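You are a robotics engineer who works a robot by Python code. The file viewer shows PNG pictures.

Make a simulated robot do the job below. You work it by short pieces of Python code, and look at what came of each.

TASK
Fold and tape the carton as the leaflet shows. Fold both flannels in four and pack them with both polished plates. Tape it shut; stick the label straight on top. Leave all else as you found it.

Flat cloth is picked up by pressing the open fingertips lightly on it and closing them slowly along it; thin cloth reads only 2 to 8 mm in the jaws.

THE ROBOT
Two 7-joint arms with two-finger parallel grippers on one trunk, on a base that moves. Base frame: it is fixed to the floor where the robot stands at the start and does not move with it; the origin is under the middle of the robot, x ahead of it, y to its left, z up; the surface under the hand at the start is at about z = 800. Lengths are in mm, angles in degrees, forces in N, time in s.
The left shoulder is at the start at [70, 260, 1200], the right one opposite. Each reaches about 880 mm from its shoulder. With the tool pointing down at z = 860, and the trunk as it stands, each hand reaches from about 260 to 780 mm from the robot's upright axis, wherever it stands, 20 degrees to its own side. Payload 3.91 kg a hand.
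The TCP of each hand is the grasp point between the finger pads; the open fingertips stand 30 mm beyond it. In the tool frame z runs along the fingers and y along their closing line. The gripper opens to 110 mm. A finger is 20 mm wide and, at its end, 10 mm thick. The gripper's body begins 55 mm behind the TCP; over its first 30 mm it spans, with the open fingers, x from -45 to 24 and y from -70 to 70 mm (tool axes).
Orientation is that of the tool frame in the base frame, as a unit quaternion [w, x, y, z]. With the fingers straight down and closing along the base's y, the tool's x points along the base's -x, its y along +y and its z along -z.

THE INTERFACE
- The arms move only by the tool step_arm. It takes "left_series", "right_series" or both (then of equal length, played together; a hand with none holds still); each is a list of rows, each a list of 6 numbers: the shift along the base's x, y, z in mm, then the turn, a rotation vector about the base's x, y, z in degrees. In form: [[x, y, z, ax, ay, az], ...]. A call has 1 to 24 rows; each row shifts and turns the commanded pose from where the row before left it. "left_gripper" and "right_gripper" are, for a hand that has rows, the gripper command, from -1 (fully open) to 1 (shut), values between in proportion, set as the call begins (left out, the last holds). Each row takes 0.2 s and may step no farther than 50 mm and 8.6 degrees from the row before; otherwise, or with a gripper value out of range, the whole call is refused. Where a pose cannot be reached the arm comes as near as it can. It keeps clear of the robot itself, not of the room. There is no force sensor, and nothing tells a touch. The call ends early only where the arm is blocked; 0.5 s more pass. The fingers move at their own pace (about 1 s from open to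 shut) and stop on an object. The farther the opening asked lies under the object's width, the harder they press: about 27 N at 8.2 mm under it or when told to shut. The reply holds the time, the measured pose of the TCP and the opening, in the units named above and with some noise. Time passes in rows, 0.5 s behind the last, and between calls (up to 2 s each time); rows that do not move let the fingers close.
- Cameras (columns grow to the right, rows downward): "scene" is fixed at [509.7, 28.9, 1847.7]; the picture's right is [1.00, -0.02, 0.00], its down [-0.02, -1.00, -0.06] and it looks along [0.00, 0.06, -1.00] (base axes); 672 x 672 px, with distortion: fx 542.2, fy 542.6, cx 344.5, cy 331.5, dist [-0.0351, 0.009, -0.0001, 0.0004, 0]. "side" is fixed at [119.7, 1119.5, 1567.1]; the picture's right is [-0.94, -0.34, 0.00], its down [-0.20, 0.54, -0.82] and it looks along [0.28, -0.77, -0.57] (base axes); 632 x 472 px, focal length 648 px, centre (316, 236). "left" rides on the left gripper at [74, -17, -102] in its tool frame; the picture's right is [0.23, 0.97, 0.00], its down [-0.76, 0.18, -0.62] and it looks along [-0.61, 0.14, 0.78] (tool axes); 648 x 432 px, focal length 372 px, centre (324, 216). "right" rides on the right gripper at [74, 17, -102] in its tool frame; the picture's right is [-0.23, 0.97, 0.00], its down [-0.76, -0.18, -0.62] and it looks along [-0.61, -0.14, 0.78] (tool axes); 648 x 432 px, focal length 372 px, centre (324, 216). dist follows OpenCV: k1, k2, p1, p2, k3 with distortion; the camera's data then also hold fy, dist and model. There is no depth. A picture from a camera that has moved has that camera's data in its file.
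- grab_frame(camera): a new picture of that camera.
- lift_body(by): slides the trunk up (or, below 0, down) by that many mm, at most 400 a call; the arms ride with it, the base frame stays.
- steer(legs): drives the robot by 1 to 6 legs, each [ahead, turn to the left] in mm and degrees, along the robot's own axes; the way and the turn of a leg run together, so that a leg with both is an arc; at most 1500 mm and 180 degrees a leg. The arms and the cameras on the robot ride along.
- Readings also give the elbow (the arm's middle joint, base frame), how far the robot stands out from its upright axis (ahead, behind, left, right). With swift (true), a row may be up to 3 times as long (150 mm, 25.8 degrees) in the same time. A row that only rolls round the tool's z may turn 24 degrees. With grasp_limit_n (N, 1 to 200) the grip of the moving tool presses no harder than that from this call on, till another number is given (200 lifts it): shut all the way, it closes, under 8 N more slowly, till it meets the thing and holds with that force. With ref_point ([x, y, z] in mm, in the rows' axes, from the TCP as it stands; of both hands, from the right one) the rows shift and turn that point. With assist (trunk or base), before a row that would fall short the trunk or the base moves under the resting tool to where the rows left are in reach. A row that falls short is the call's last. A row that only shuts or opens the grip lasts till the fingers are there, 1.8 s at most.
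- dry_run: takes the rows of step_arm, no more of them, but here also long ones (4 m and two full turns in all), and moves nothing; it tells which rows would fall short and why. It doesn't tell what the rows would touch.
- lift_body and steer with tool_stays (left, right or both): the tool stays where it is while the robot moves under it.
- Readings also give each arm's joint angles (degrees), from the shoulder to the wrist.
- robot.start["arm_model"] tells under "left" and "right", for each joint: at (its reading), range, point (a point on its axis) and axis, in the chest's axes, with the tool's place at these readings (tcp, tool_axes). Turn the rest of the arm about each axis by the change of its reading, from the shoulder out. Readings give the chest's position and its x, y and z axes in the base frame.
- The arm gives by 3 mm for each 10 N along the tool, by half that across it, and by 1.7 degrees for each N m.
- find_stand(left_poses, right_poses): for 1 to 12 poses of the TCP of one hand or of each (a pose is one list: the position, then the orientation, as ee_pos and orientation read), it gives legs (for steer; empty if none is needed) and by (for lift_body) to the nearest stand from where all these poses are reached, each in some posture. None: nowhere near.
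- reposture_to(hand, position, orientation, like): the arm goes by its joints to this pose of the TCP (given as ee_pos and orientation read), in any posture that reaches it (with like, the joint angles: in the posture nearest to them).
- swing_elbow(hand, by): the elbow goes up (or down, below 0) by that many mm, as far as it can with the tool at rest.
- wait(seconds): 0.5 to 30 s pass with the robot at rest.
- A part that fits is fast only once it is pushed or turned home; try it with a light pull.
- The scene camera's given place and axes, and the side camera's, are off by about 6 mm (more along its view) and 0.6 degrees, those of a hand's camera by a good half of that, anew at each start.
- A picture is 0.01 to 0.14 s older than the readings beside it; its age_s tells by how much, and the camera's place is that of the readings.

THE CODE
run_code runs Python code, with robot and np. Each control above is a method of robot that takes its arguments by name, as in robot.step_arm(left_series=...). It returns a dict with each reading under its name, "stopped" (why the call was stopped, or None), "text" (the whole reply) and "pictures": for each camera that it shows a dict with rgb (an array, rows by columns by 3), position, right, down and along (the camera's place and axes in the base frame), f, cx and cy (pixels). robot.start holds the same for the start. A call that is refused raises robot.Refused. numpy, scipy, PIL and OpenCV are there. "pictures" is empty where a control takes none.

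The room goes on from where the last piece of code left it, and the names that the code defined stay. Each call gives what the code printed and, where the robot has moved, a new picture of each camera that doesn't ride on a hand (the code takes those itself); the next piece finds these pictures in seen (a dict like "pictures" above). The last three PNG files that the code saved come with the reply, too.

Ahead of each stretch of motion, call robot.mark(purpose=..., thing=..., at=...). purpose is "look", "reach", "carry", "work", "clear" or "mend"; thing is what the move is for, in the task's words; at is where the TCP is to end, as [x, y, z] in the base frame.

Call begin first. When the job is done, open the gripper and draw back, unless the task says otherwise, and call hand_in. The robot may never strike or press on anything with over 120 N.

Request:
begin()

```text
The code runs in /workdir/runs/start0.
t: 0.0
left_ee_pos: [500.7, 152.1, 972.6]
left_orientation: [-0.001, 0.002, 1.0, 0.001]
left_finger_gap: 110.0
left_joint angles: [100.4, 22.2, -98.0, 105.2, -83.7, 8.3, 172.5]
left_elbow: [427.0, 375.0, 1261.0]
right_ee_pos: [518.3, -343.9, 958.2]
right_orientation: [-0.001, 0.0, 1.0, 0.0]
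right_finger_gap: 110.0
right_joint angles: [101.0, 45.6, -102.9, 101.5, -83.7, 6.6, 145.4]
right_elbow: [352.0, -509.0, 1248.0]
trunk travel left (down, up): [-710.0, 230.0]
robot x, y, heading: [-0.6, 0.4, -0.2]
stands out: [570.0, 280.0, 440.0, 580.0]
chest position: [0.2, -0.1, 1199.6]
chest axes: [[1.0, 0.0, -0.0002], [0.0, 1.0, 0.0001], [0.0002, -0.0001, 1.0]]
at 0 s; pictures: scene, side
```

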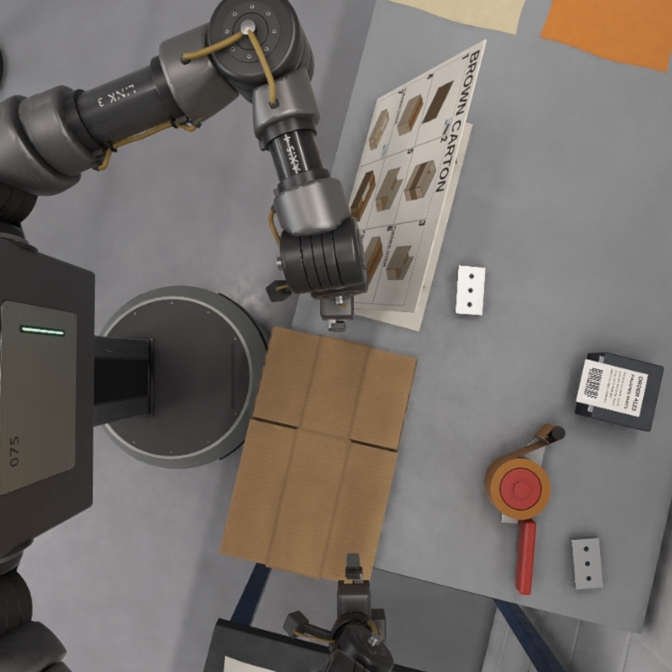

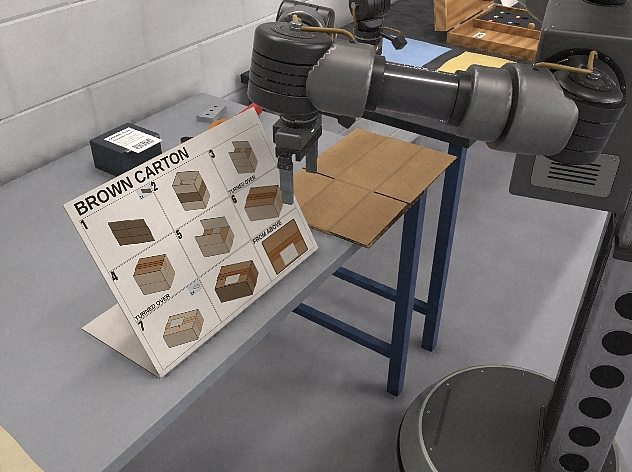

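```python
from PIL import Image
import cv2, json
print(robot.start.keys())
print(robot.start['text'] if 'text' in robot.start else '')
print(json.dumps(robot.start['arm_model'],default=lambda o:o.tolist())[:4000])
P=robot.start['pictures']
for k in P: print(k,{a:(b if a!='rgb' else b.shape) for a,b in P[k].items()})
def save(img,name,scale=1,crop=None):
    a=img['rgb'] if isinstance(img,dict) else img
    if crop: a=a[crop[1]:crop[3],crop[0]:crop[2]]
    if scale!=1: a=cv2.resize(np.ascontiguousarray(a),None,fx=scale,fy=scale,interpolation=cv2.INTER_CUBIC)
    Image.fromarray(a).save(name)
L=robot.grab_frame(camera='left'); R=robot.grab_frame(camera='right')
print(L['text']); print(L['pictures'].keys())
save(P['side'],'side.png',4,(50,90,330,390))
save(L['pictures']['left'],'l.png',2); save(R['pictures']['right'],'r.png',2)
```

```text
dict_keys(['stopped', 'text', 't', 'left_ee_pos', 'left_orientation', 'left_finger_gap', 'left_joint angles', 'left_elbow', 'right_ee_pos', 'right_orientation', 'right_finger_gap', 'right_joint angles', 'right_elbow', 'trunk travel left (down, up)', 'robot x, y, heading', 'stands out', 'chest position', 'chest axes', 'pictures', 'arm_model'])
t: 0.0
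left_ee_pos: [500.7, 152.1, 972.6]
left_orientation: [-0.001, 0.002, 1.0, 0.001]
left_finger_gap: 110.0
left_joint angles: [100.4, 22.2, -98.0, 105.2, -83.7, 8.3, 172.5]
left_elbow: [427.0, 375.0, 1261.0]
right_ee_pos: [518.3, -343.9, 958.2]
right_orientation: [-0.001, 0.0, 1.0, 0.0]
right_finger_gap: 110.0
right_joint angles: [101.0, 45.6, -102.9, 101.5, -83.7, 6.6, 145.4]
right_elbow: [352.0, -509.0, 1248.0]
trunk travel left (down, up): [-710.0, 230.0]
robot x, y, heading: [-0.6, 0.4, -0.2]
stands out: [570.0, 280.0, 440.0, 580.0]
chest position: [0.2, -0.1, 1199.6]
chest axes: [[1.0, 0.0, -0.0002], [0.0, 1.0, 0.0001], [0.0002, -0.0001, 1.0]]
{"left": {"at": [100.4, 22.2, -98.0, 105.18, -83.7, 8.34, 172.52], "range": [[-66.0, 170.0], [-23.0, 147.0], [-147.0, 147.0], [2.0, 144.0], [-84.0, 84.0], [-115.0, 115.0], [-172.0, 172.0]], "point": [[69.8, 187.9, 0.1], [69.8, 260.3, 0.1], [173.1, 303.2, 19.0], [426.5, 374.8, 61.2], [489.7, 150.4, 40.0], [500.7, 151.9, -36.7], [500.6, 152.0, -91.7]], "axis": [[0.0, -1.0, 0.0001], [-0.1807, 0.0001, 0.9835], [-0.9106, -0.3779, -0.1672], [0.1272, 0.1287, -0.9835], [-0.9818, -0.1247, -0.1433], [-0.1262, 0.992, 0.0019], [0.0021, -0.0016, 1.0]], "slides": [false, false, false, false, false, false, false], "tcp": [500.3, 152.2, -226.7], "tool_axes": [[-1.0, 0.004, 0.0021], [0.004, 1.0, 0.0016], [-0.0021, 0.0016, -1.0]]}, "right": {"at": [101.02, 45.59, -102.89, 101.5, -83.66, 6.59, 145.44], "range": [[-66.0, 170.0], [-23.0, 147.0], [-147.0, 147.0], [2.0, 144.0], [-84.0, 84.0], [-115.0, 115.0], [-172.0, 172.0]], "point": [[69.8, -187.7, 0.1], [69.8, -260.0, 0.1], [147.7, -341.1, 15.3], [352.2, -509.2, 48.2], [510.9, -338.5, 26.0], [518.1, -343.6, -51.0], [518.1, -343.6, -106.0]], "axis": [[0.0, -1.0, 0.0001], [0.1914, -0.0001, -0.9815],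 [0.6868, -0.7144, 0.134], [-0.0301, 0.1562, 0.9873], [0.8178, -0.564, 0.1142], [0.5678, 0.8231, -0.0011], [-0.0011, -0.0006, -1.0]], "slides": [false, false, false, false, false, false, false], "tcp": [517.9, -343.7, -241.0], "tool_axes": [[-1.0, 0.0007, 0.0011], [0.0007, 1.0, -0.0006], [-0.0011, -0.0006, -1.0]]}}
scene {'position': array([ 509.7,   28.9, 1847.7]), 'right': array([ 0.9999, -0.0159,  0.    ]), 'down': array([-0.0158, -0.9978, -0.0645]), 'along': array([ 0.001 ,  0.0645, -0.9979]), 'f': 542.2, 'cx': 344.5, 'cy': 331.5, 'fy': 542.6, 'dist': array([-0.0351,  0.009 , -0.0001,  0.0004,  0.    ]), 'model': 'radial', 'age_s': 0.096, 'rgb': (672, 672, 3)}
right {'position': array([ 444.7, -327.7, 1060.2]), 'right': array([ 2.283e-01,  9.736e-01, -4.000e-04]), 'down': array([ 0.762 , -0.1784,  0.6226]), 'along': array([ 0.606 , -0.1425, -0.7826]), 'f': 372.3, 'cx': 324.0, 'cy': 216.0, 'age_s': 0.072, 'rgb': (432, 648, 3)}
left {'position': array([ 426.8,  135.6, 1074.3]), 'right': array([-0.2227,  0.9748,  0.0023]), 'down': array([0.7636, 0.173 , 0.622 ]), 'along': array([ 0.606 ,  0.1404, -0.783 ]), 'f': 372.3, 'cx': 324.0, 'cy': 216.0, 'age_s': 0.079, 'rgb': (432, 648, 3)}
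side {'position': array([ 119.7, 1119.5, 1567.1]), 'right': array([-0.9405, -0.3399,  0.    ]), 'down': array([-0.1953,  0.5404, -0.8184]), 'along': array([ 0.2782, -0.7697, -0.5746]), 'f': 648.4, 'cx': 316.0, 'cy': 236.0, 'age_s': 0.081, 'rgb': (472, 632, 3)}
taken
dict_keys(['left'])
at 0 s; pictures: side.png, l.png, r.png
```

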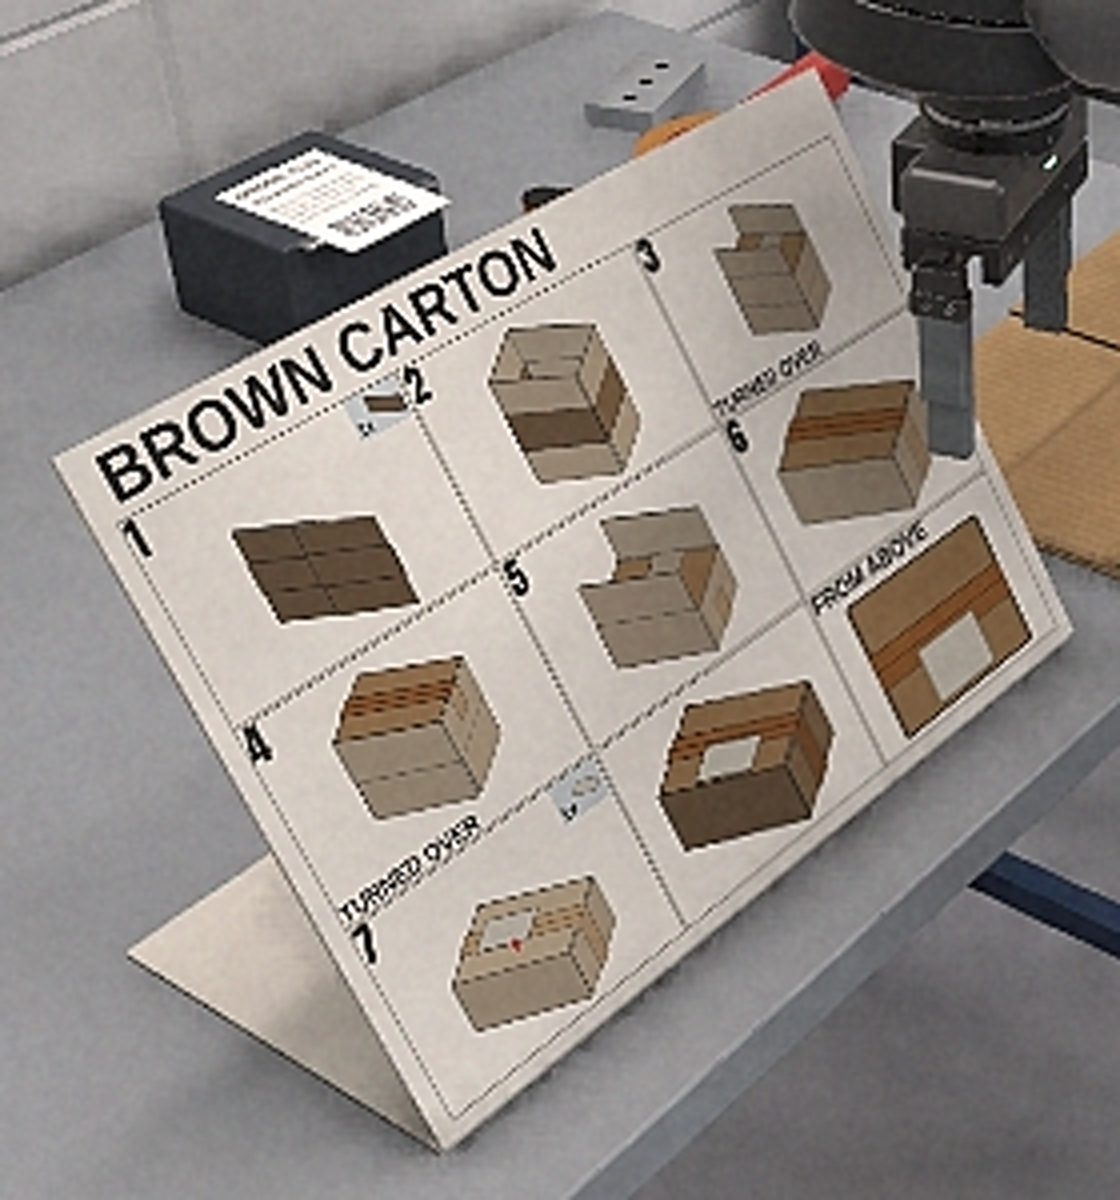

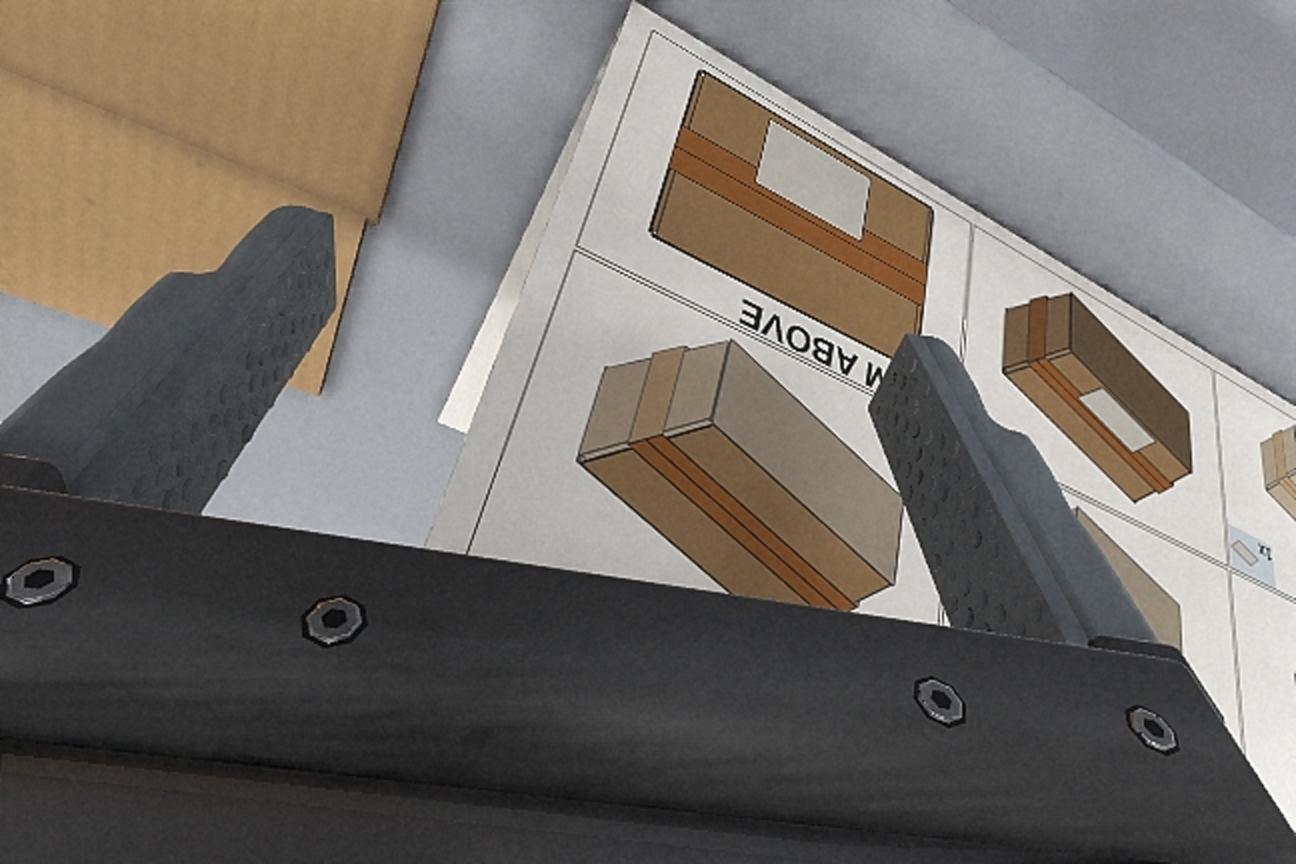

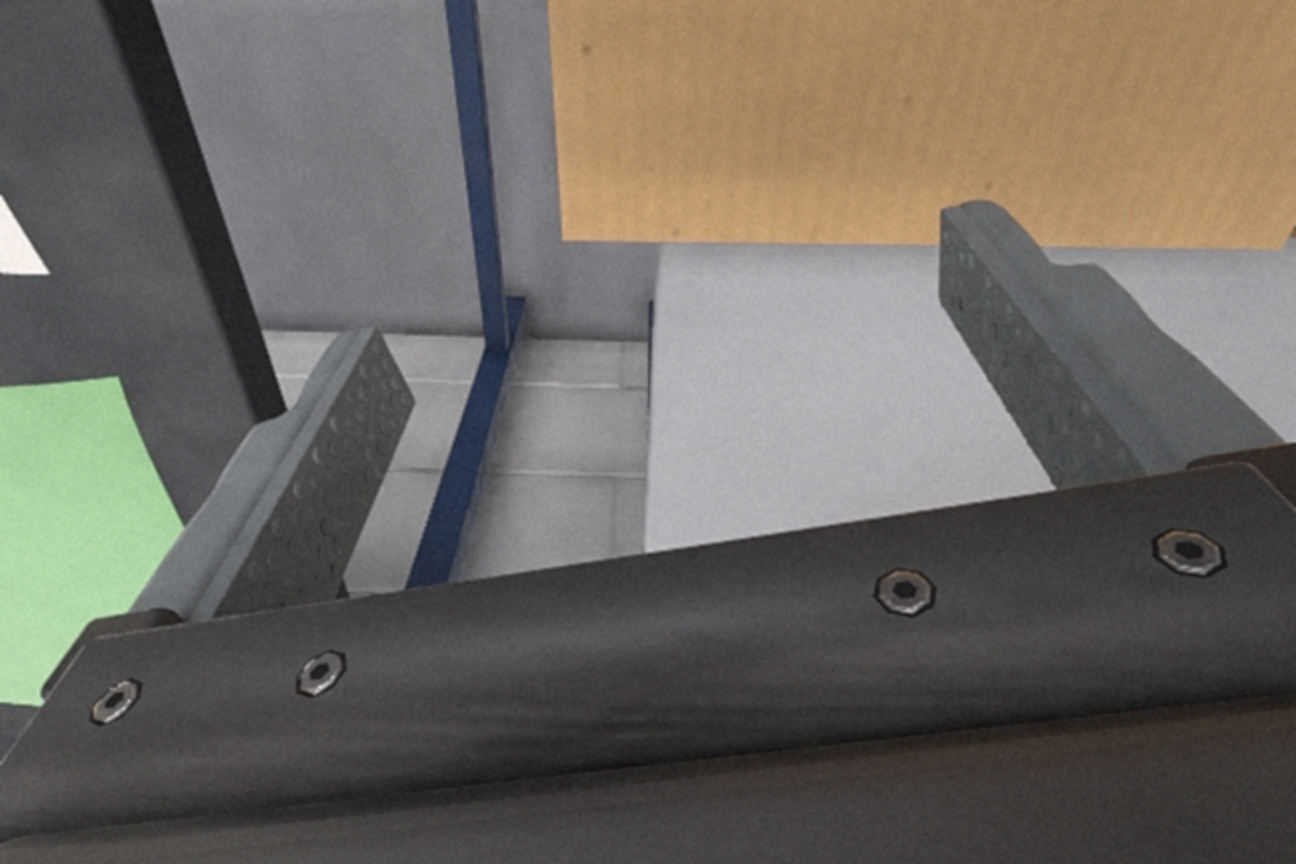

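```python
def ray(c,u,v):
    if 'dist' in c:
        K=np.array([[c['f'],0,c['cx']],[0,c.get('fy',c['f']),c['cy']],[0,0,1.]])
        x,y=cv2.undistortPoints(np.array([[[u,v]]],float),K,np.array(c['dist']))[0,0]
    else:
        x=(u-c['cx'])/c['f']; y=(v-c['cy'])/c['f']
    d=c['along']+x*c['right']+y*c['down']
    return np.array(c['position'],float),d/np.linalg.norm(d)
def bp(c,u,v,z):
    o,d=ray(c,u,v); return o+d*(z-o[2])/d[2]
def proj(c,p):
    p=np.asarray(p,float); q=p-c['position']
    X=q@c['right']; Y=q@c['down']; Z=q@c['along']
    x=X/Z;y=Y/Z
    if 'dist' in c:
        k1,k2,p1,p2,k3=c['dist']; r2=x*x+y*y; s=1+k1*r2+k2*r2**2+k3*r2**3
        x,y=x*s+2*p1*x*y+p2*(r2+2*x*x), y*s+p1*(r2+2*y*y)+2*p2*x*y
    return np.stack([c['cx']+c['f']*x,c['cy']+c.get('fy',c['f'])*y],-1)
def tri(*obs):
    A=np.zeros((3,3));b=np.zeros(3);rs=[]
    for c,u,v in obs:
        o,d=ray(c,u,v);M=np.eye(3)-np.outer(d,d);A+=M;b+=M@o;rs.append((o,M))
    p=np.linalg.solve(A,b)
    return p,[round(float(np.linalg.norm(M@(p-o))),1) for o,M in rs]
np.set_printoptions(precision=1,suppress=True,linewidth=150)
def avg(cam,n=6):
    fs=[robot.grab_frame(camera=cam)['pictures'][cam] for i in range(n)]
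    c=dict(fs[-1]); c['rgb']=np.mean([f['rgb'] for f in fs],0).astype(np.uint8); return c
S0=avg('scene');D0=avg('side');L0=avg('left');R0=avg('right')
src=np.float32([[63.5,204.5],[254,106.5],[318,248],[161,377]])
dst=np.float32([[0,0],[1400,0],[1400,1000],[0,1000]])
H=cv2.getPerspectiveTransform(src,dst)
save(cv2.warpPerspective(D0['rgb'],H,(1400,1000),flags=cv2.INTER_CUBIC),'leaf.png')
save(S0,'s1.png',4,(440,330,672,640))
save(S0,'s2.png',2)
print(robot.grab_frame(camera='scene'))
```

```text
{'stopped': None, 'text': 'taken', 'taken': '', 'pictures': {'scene': {'position': array([ 509.7,   28.9, 1847.7]), 'right': array([ 1., -0.,  0.]), 'down': array([-0. , -1. , -0.1]), 'along': array([ 0. ,  0.1, -1. ]), 'f': 542.2, 'cx': 344.5, 'cy': 331.5, 'fy': 542.6, 'dist': array([-0.,  0., -0.,  0.,  0.]), 'model': 'radial', 'age_s': 0.096, 'rgb': array([[[127, 126, 129],
        [129, 128, 131],
        [131, 129, 132],
        ...,
        [187, 119,  63],
        [187, 118,  63],
        [188, 118,  63]],

       [[128, 128, 131],
        [130, 129, 132],
        [130, 128, 132],
        ...,
        [187, 118,  63],
        [188, 119,  63],
        [189, 119,  64]],

       [[129, 128, 132],
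        [129, 127, 130],
        [129, 127, 131],
        ...,
        [188, 119,  63],
        [187, 119,  63],
        [188, 119,  63]],

       ...,

       [[ 74,  72,  70],
        [ 74,  72,  70],
        [ 76,  73,  71],
        ...,
        [145, 143, 141],
        [147, 145, 142],
        [148, 146, 143]],

       [[ 76,  74,  72],
        [ 77,  75,  73],
        [ 79,  76,  74],
        ...,
        [142, 140, 138],
        [144, 142, 141],
        [146, 145, 143]],

       [[ 80,  77,  75],
        [ 80,  77,  75],
        [ 80,  77,  75],
        ...,
        [141, 139, 137],
        [144, 141, 139],
        [146, 144, 143]]], shape=(672, 672, 3), dtype=uint8)}}}
at 0 s; pictures: leaf.png, s1.png, s2.png
```

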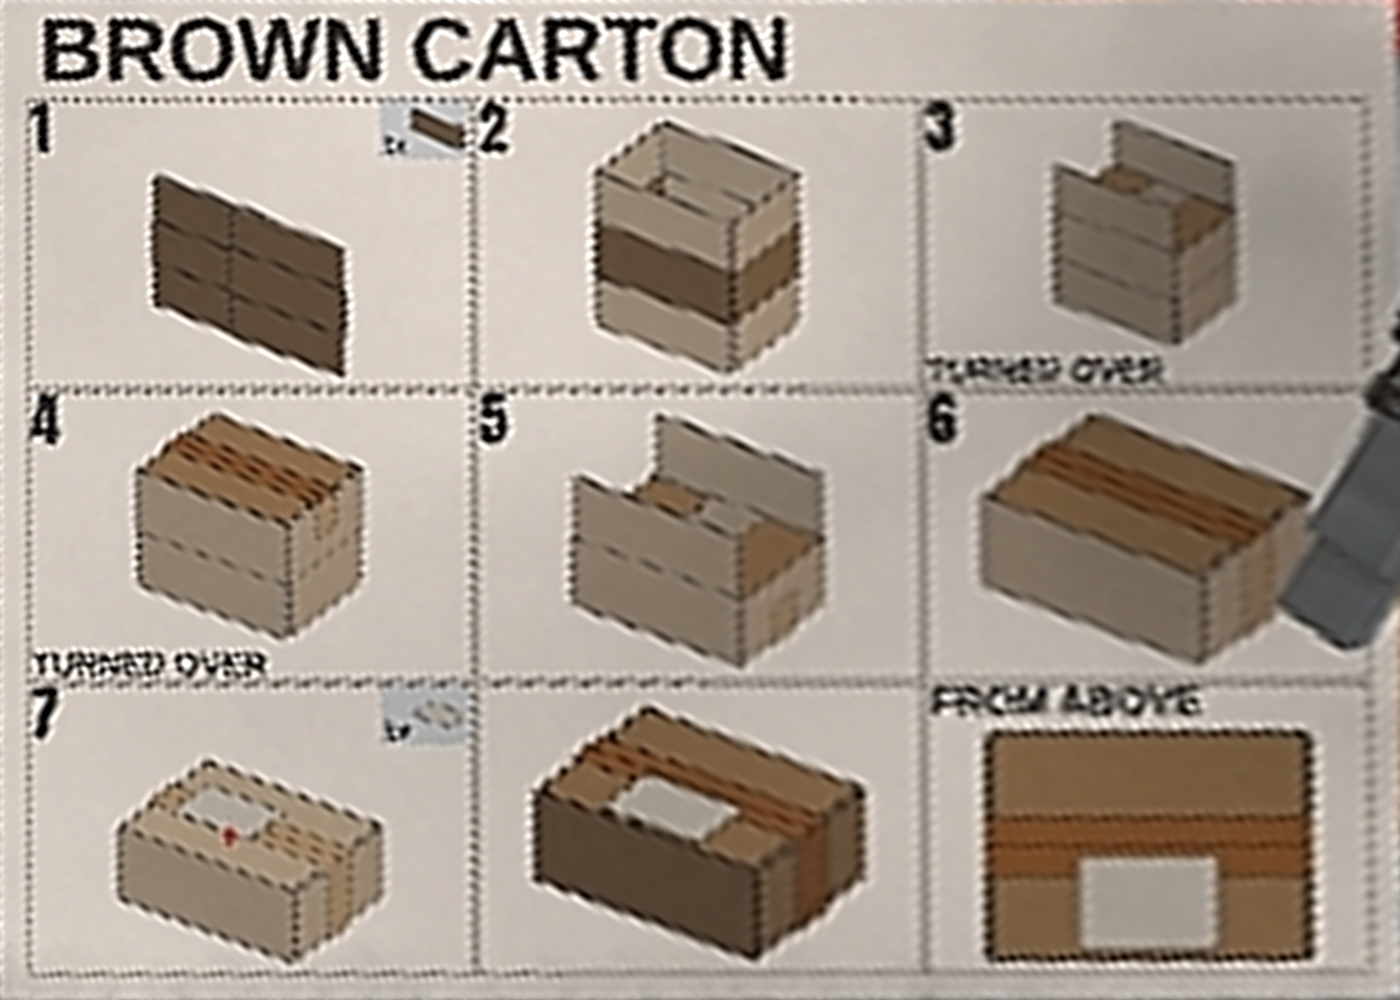

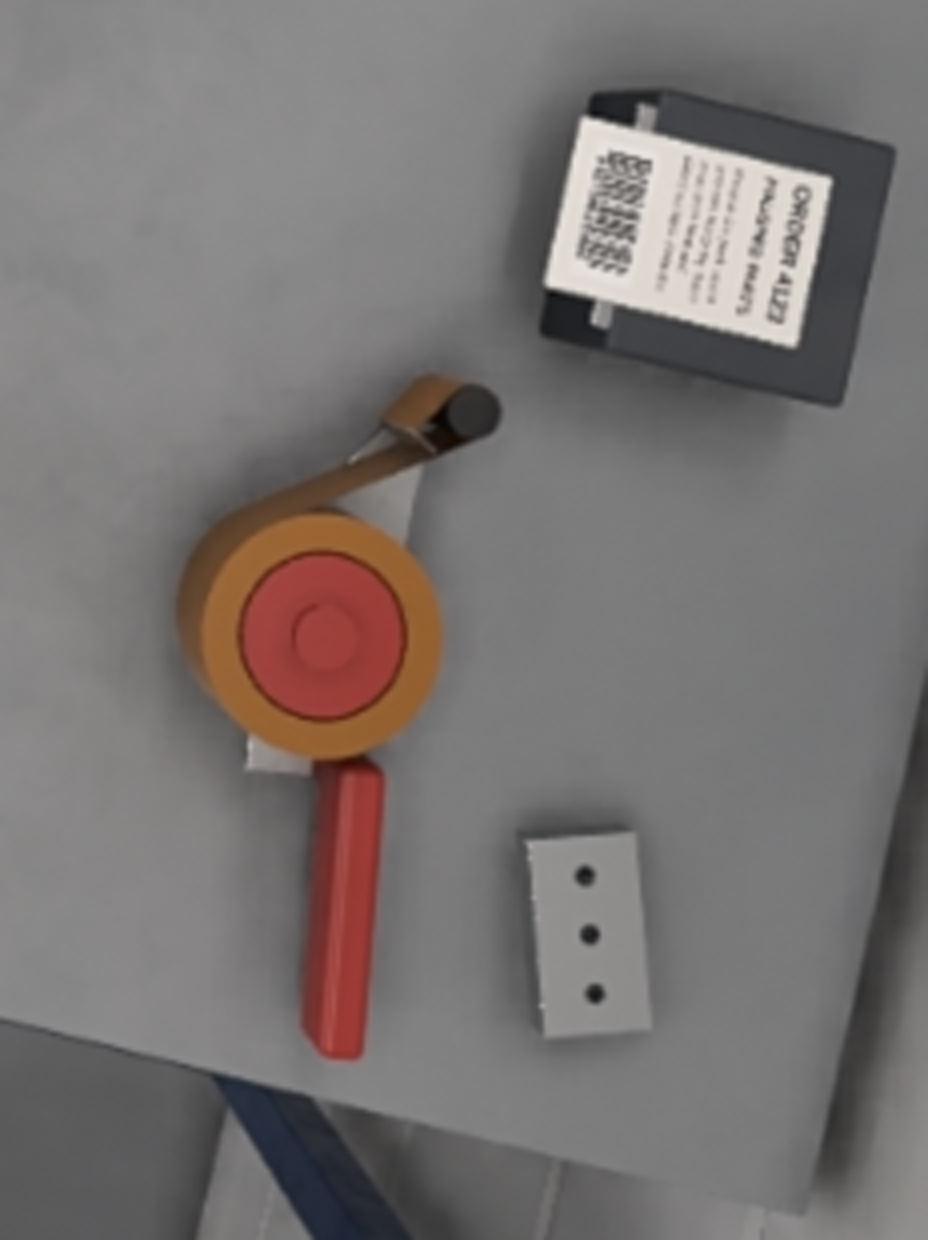

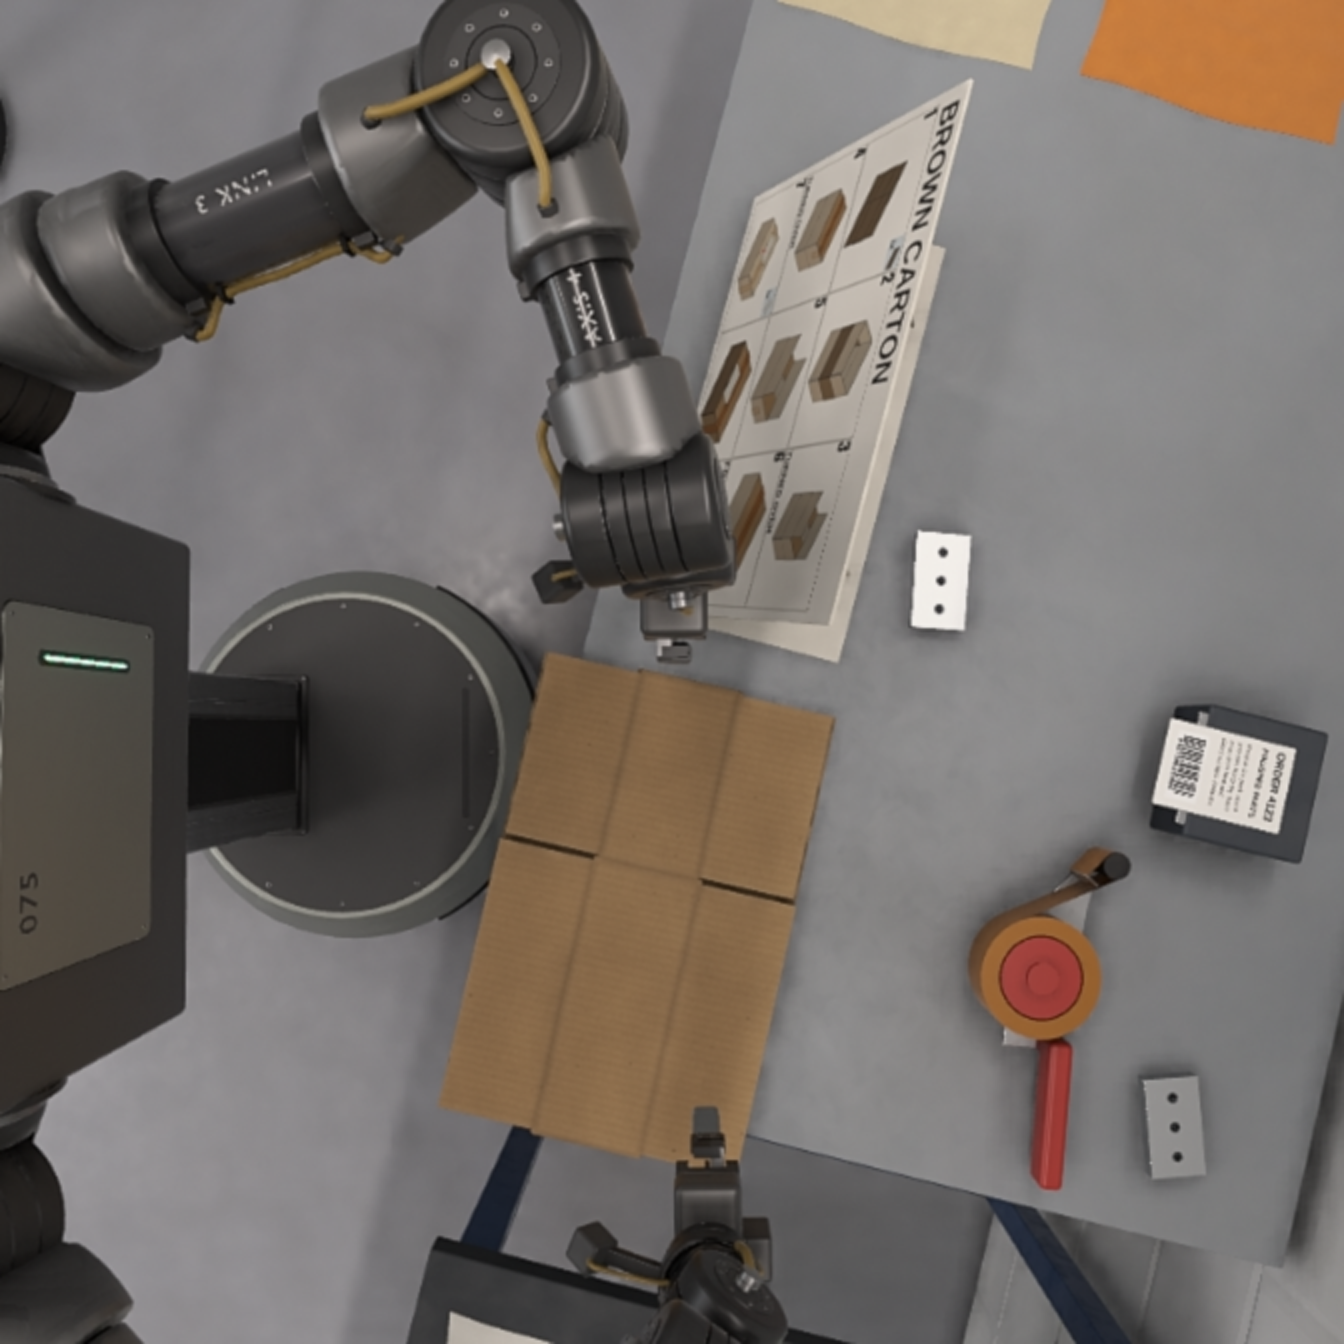

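```python
pts={'cA':(546/2,653/2),'cB':(834/2,717/2),'cC':(739/2,1172/2),'cD':(440/2,1106/2),'slotL0':(505/2,837/2),'slotL1':(594/2,856/2),'slotR0':(702/2,882/2),'slotR1':(795/2,901/2),
'cr1':(640/2,671/2),'cr2':(738/2,692/2),'cr3':(531/2,1131/2),'cr4':(640/2,1157/2)}
for k,(u,v) in pts.items(): print(k,bp(S0,u,v,808))
for k,(u,v) in {'tcorner':(1283/2,1265/2),'tR':(748/2,1135/2),'tN1':(752/2,0),'tN2':(584/2,650/2),'tF':(1343/2,1000/2),
 'leaf_a':(755/2,198/2),'leaf_b':(838/2,661/2),'leaf_c':(943/2,248/2),'fl1':(1032/2,68/2),'fl1b':(780/2,2/2),'fl2':(1083/2,73/2),'fl2b':(1332/2,143/2)}.items(): print(k,bp(S0,u,v,800))
print(tri((S0,273,326.5),(D0,370,247)))
print(tri((S0,220,553),(D0,457,157)))
print(tri((S0,485.5,39.5),(D0,63.5,204.5)))
print(tri((S0,377.5,99),(D0,161,377)))
print(tri((S0,471.5,124),(D0,82,328)))
print(tri((S0,415,312),(D0,254,106.5)))
save(D0,'d1.png',6,(80,80,280,190))
save(D0,'d2.png',5,(280,100,480,270))
save(S0,'s1.png',4,(200,310,440,610))
```

```text
cA [373.3 107.9 808. ]
cB [648.9  42.1 808. ]
cC [ 550.  -383.4  808. ]
cD [ 269.2 -318.5  808. ]
slotL0 [332.8 -67.1 808. ]
slotL1 [417.5 -86.3 808. ]
slotR0 [ 519.8 -112.4  808. ]
slotR1 [ 607.7 -131.7  808. ]
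cr1 [463.6  89.2 808. ]
cr2 [557.3  67.5 808. ]
cr3 [ 355.  -342.6  808. ]
cr4 [ 457.2 -368.1  808. ]
tcorner [1066.5 -485.9  800. ]
tR [ 559.5 -352.2  800. ]
tN1 [585.6 773.2 800. ]
tN2 [409.2 110.9 800. ]
tF [1134.8 -238.2  800. ]
leaf_a [584.2 562.1 800. ]
leaf_b [655.1  96.3 800. ]
leaf_c [771.1 507.8 800. ]
fl1 [868.9 696.9 800. ]
fl1b [614.1 770.6 800. ]
fl2 [920.9 691.2 800. ]
fl2b [1172.9  615.8  800. ]
(array([372.9, 107.3, 811.7]), [1.0, 1.0])
(array([ 272.6, -314.6,  818.6]), [0.9, 0.9])
(array([ 724.7,  509.9, 1076.3]), [3.6, 3.6])
(array([580.7, 551.7, 818. ]), [2.5, 2.5])
(array([764.7, 499.2, 815.6]), [2.7, 2.7])
(array([ 610.5,  104.7, 1073.4]), [1.7, 1.7])
at 0 s; pictures: d1.png, d2.png, s1.png
```

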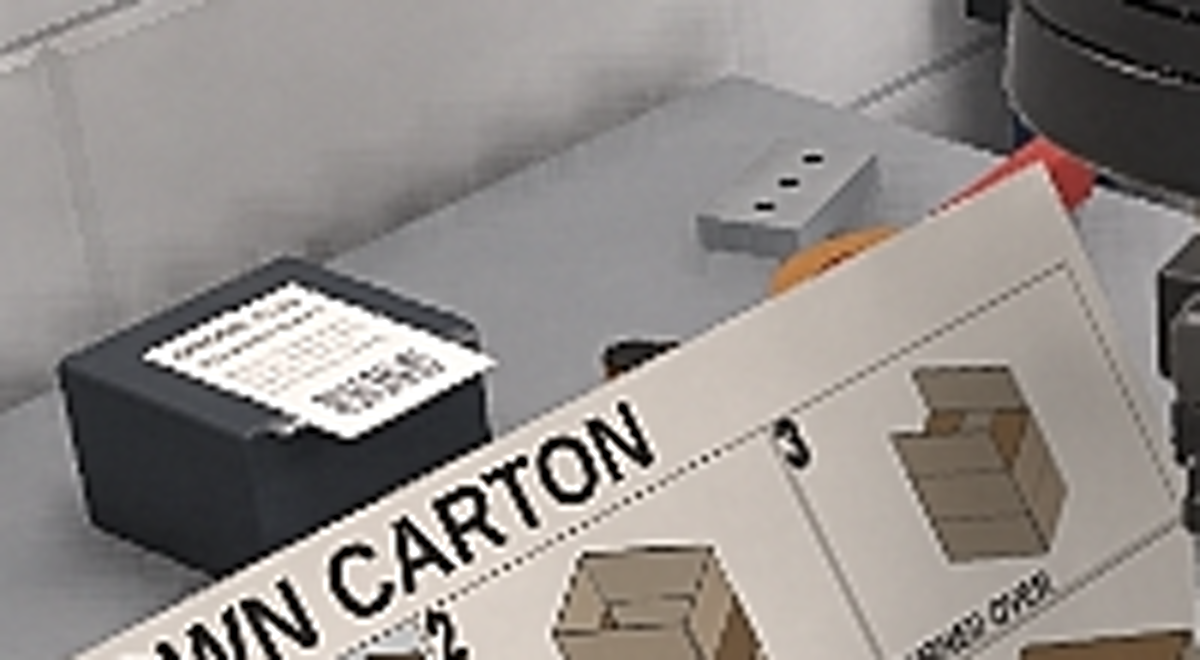

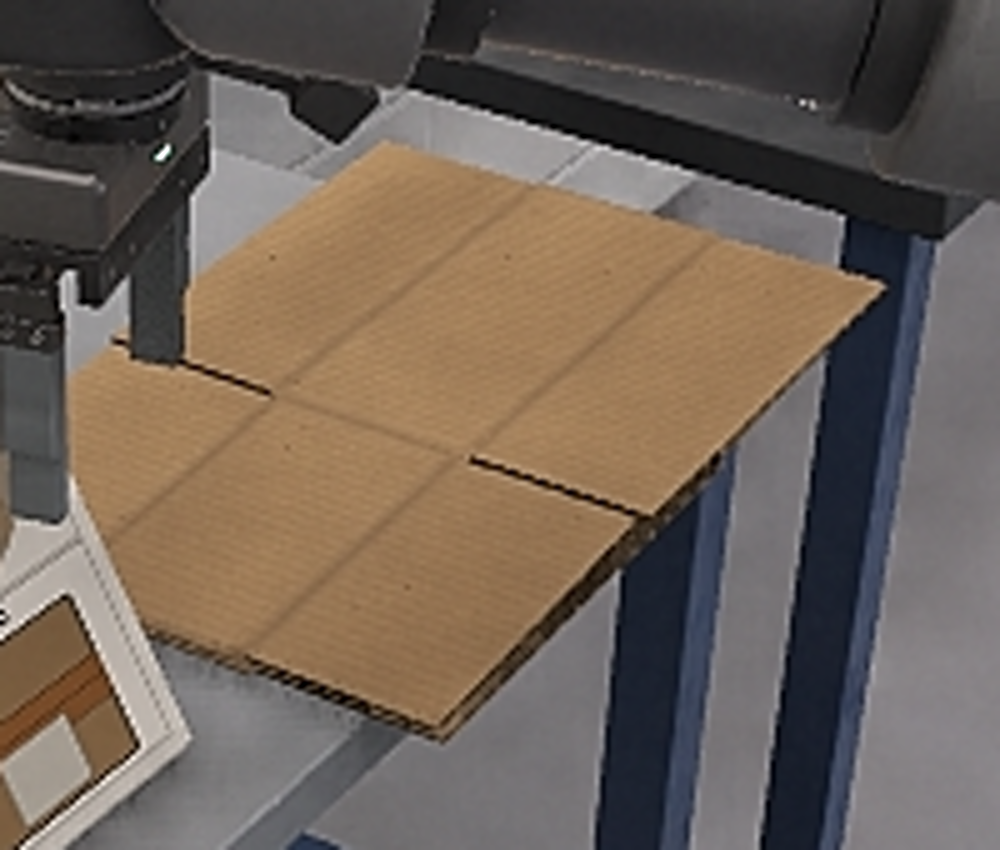

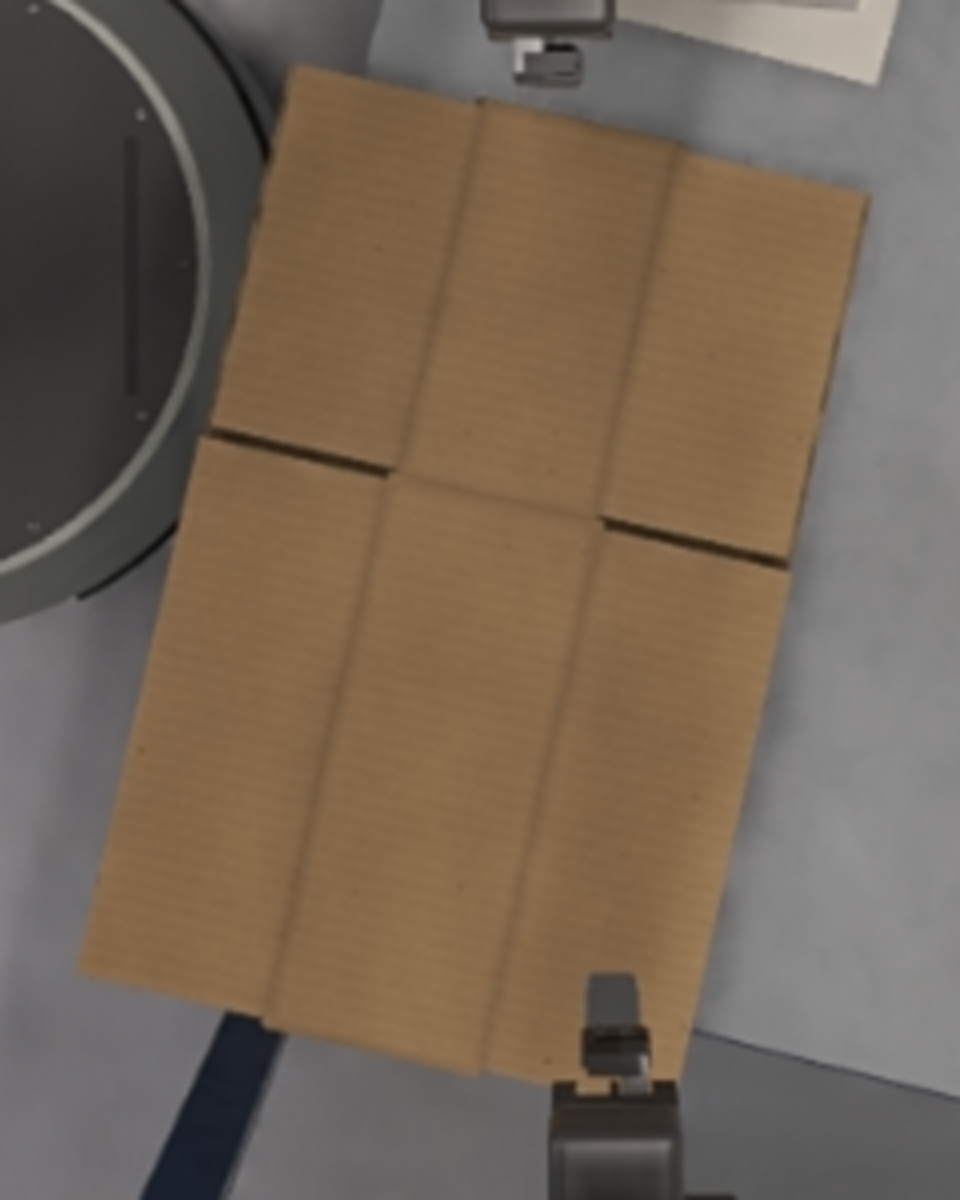

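```python
import time
save(L0,'l.png',4,(100,0,340,230))
save(R0,'r.png',3,(240,0,648,200))
save(D0,'d2.png',10,(320,180,440,260))
print(tri((L0,161,197),(S0,416.7,358.5)))
print(tri((R0,281,120),(S0,369.5,586)))
print(tri((L0,189,110),(S0,369,346)))
print(tri((L0,317,0),(D0,318,248)))
print(tri((L0,219,211),(S0,419,330.5)))
print(tri((R0,281,120),(D0,357,128)))
```

```text
(array([647.5,  40.1, 804.9]), [2.3, 2.3])
(array([ 550.1, -385.5,  801.5]), [0.5, 0.5])
(array([555.9,  65.7, 812.4]), [2.0, 2.0])
(array([467.3, 141. , 808.6]), [1.7, 1.7])
(array([653.3,  92.4, 803.8]), [3.8, 3.8])
(array([ 545. , -380.9,  820. ]), [2.6, 2.6])
at 0 s; pictures: l.png, r.png, d2.png
```

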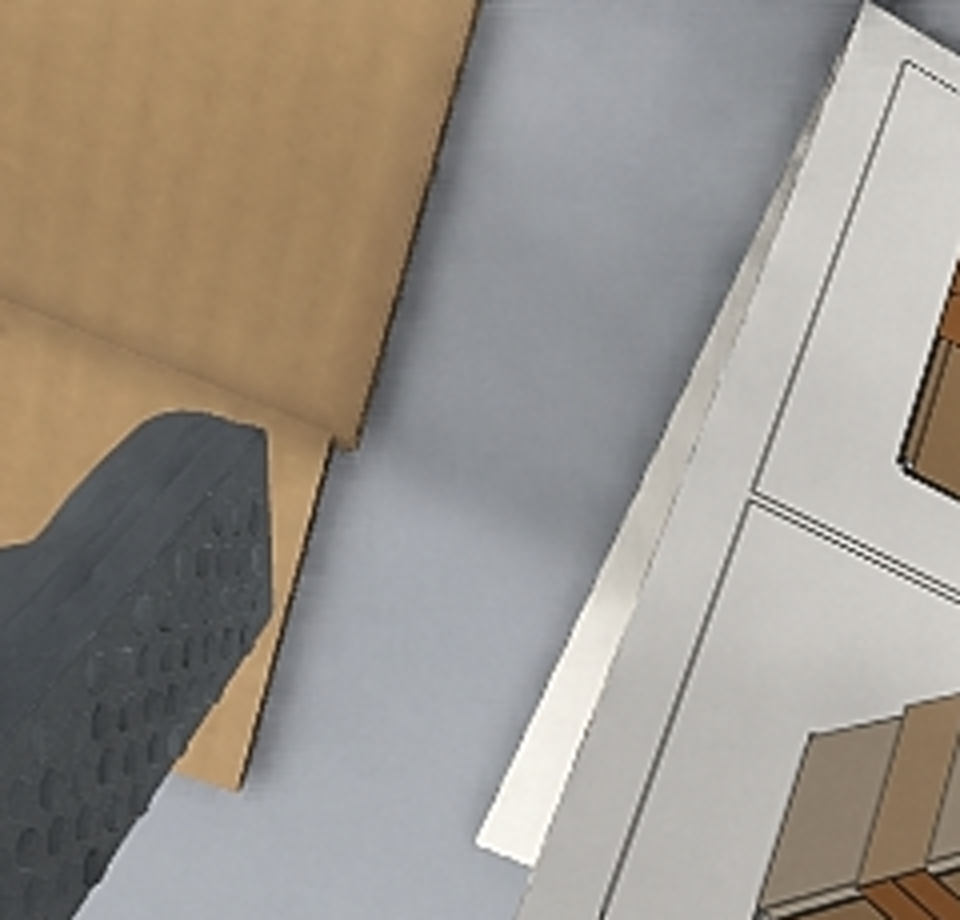

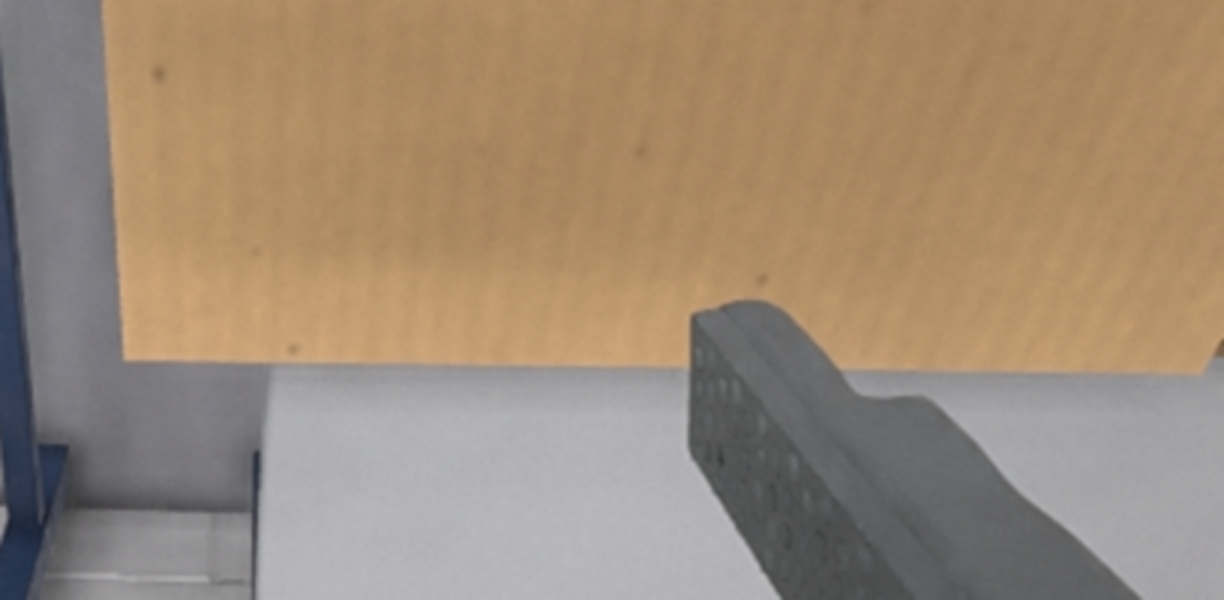

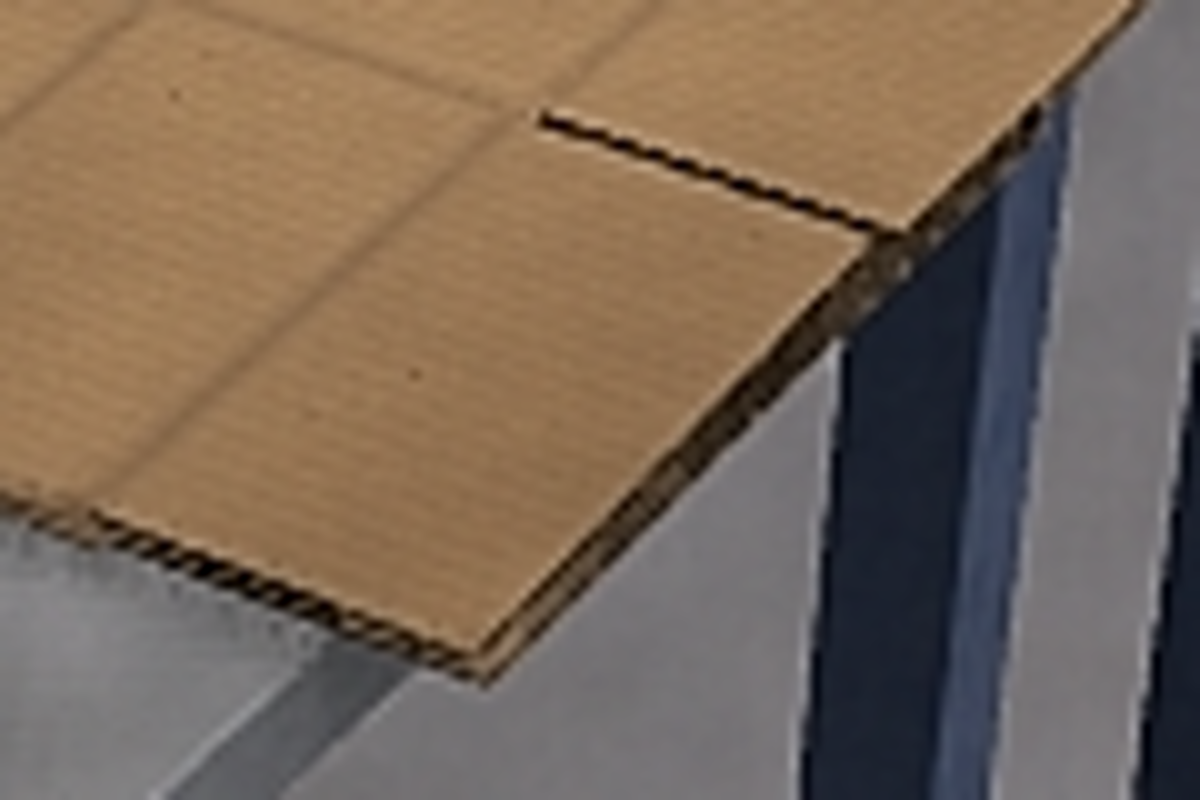

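```python
from scipy.spatial.transform import Rotation as Ro, Slerp
from scipy.optimize import least_squares
AM=robot.start['arm_model']
def rot(a,th):
    x,y,z=a;c=np.cos(th);s=np.sin(th);C=1-c
    return np.array([[c+x*x*C,x*y*C-z*s,x*z*C+y*s],[y*x*C+z*s,c+y*y*C,y*z*C-x*s],[z*x*C-y*s,z*y*C+x*s,c+z*z*C]])
MD={}
for h in AM:
    m=AM[h]; ax=np.array(m['axis']); ax/=np.linalg.norm(ax,axis=1)[:,None]
    MD[h]=dict(at=np.array(m['at']),rg=np.array(m['range']),pt=np.array(m['point']),ax=ax,tcp=np.array(m['tcp']),R=Ro.from_matrix(np.array(m['tool_axes']).T).as_matrix())
def fk(h,q):
    m=MD[h];R=np.eye(3);t=np.zeros(3);ps=[];axs=[]
    for i in range(7):
        ps.append(R@m['pt'][i]+t);axs.append(R@m['ax'][i])
        Ri=rot(m['ax'][i],np.radians(q[i]-m['at'][i])); ti=m['pt'][i]-Ri@m['pt'][i]
        t=R@ti+t;R=R@Ri
    return R@m['tcp']+t,R@m['R'],np.array(ps),np.array(axs)
for h in MD:
    p,R,ps,axs=fk(h,np.zeros(7)); print(h,p);print(np.round(R,2).tolist());print(ps);print(np.round(axs,2).tolist())
save(S0,'s1.png',12,(515,410,580,470))
save(S0,'s2.png',8,(475,410,580,600))
```

```text
left [  69.9  260.4 -877.7]
[[-1.0, 0.0, 0.0], [0.0, 1.0, 0.0], [-0.0, 0.0, -1.0]]
[[  69.8  187.9    0.1]
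 [  69.8  260.3    0.1]
 [  69.8  260.3 -113.3]
 [ 100.9  260.4 -378.2]
 [  69.8  260.4 -610.2]
 [  69.9  260.4 -687.7]
 [  69.8  260.4 -742.7]]
[[0.0, -1.0, 0.0], [1.0, 0.0, 0.0], [-0.0, 0.0, 1.0], [0.0, -1.0, 0.0], [1.0, 0.0, 0.0], [-0.0, -1.0, 0.0], [-0.0, -0.0, 1.0]]
right [  70.  -260.3 -877.9]
[[-1.0, -0.0, 0.0], [-0.0, 1.0, -0.0], [-0.0, -0.0, -1.0]]
[[  69.8 -187.7    0.1]
 [  69.8 -260.     0.1]
 [  69.8 -260.1 -113.4]
 [ 100.9 -260.2 -378.3]
 [  70.  -260.2 -610.4]
 [  70.1 -260.2 -687.9]
 [  70.1 -260.2 -742.9]]
[[0.0, -1.0, 0.0], [-1.0, -0.0, -0.0], [0.0, -0.0, -1.0], [0.0, -1.0, 0.0], [-1.0, -0.0, -0.0], [0.0, -1.0, 0.0], [0.0, -0.0, -1.0]]
at 0 s; pictures: s1.png, s2.png
```

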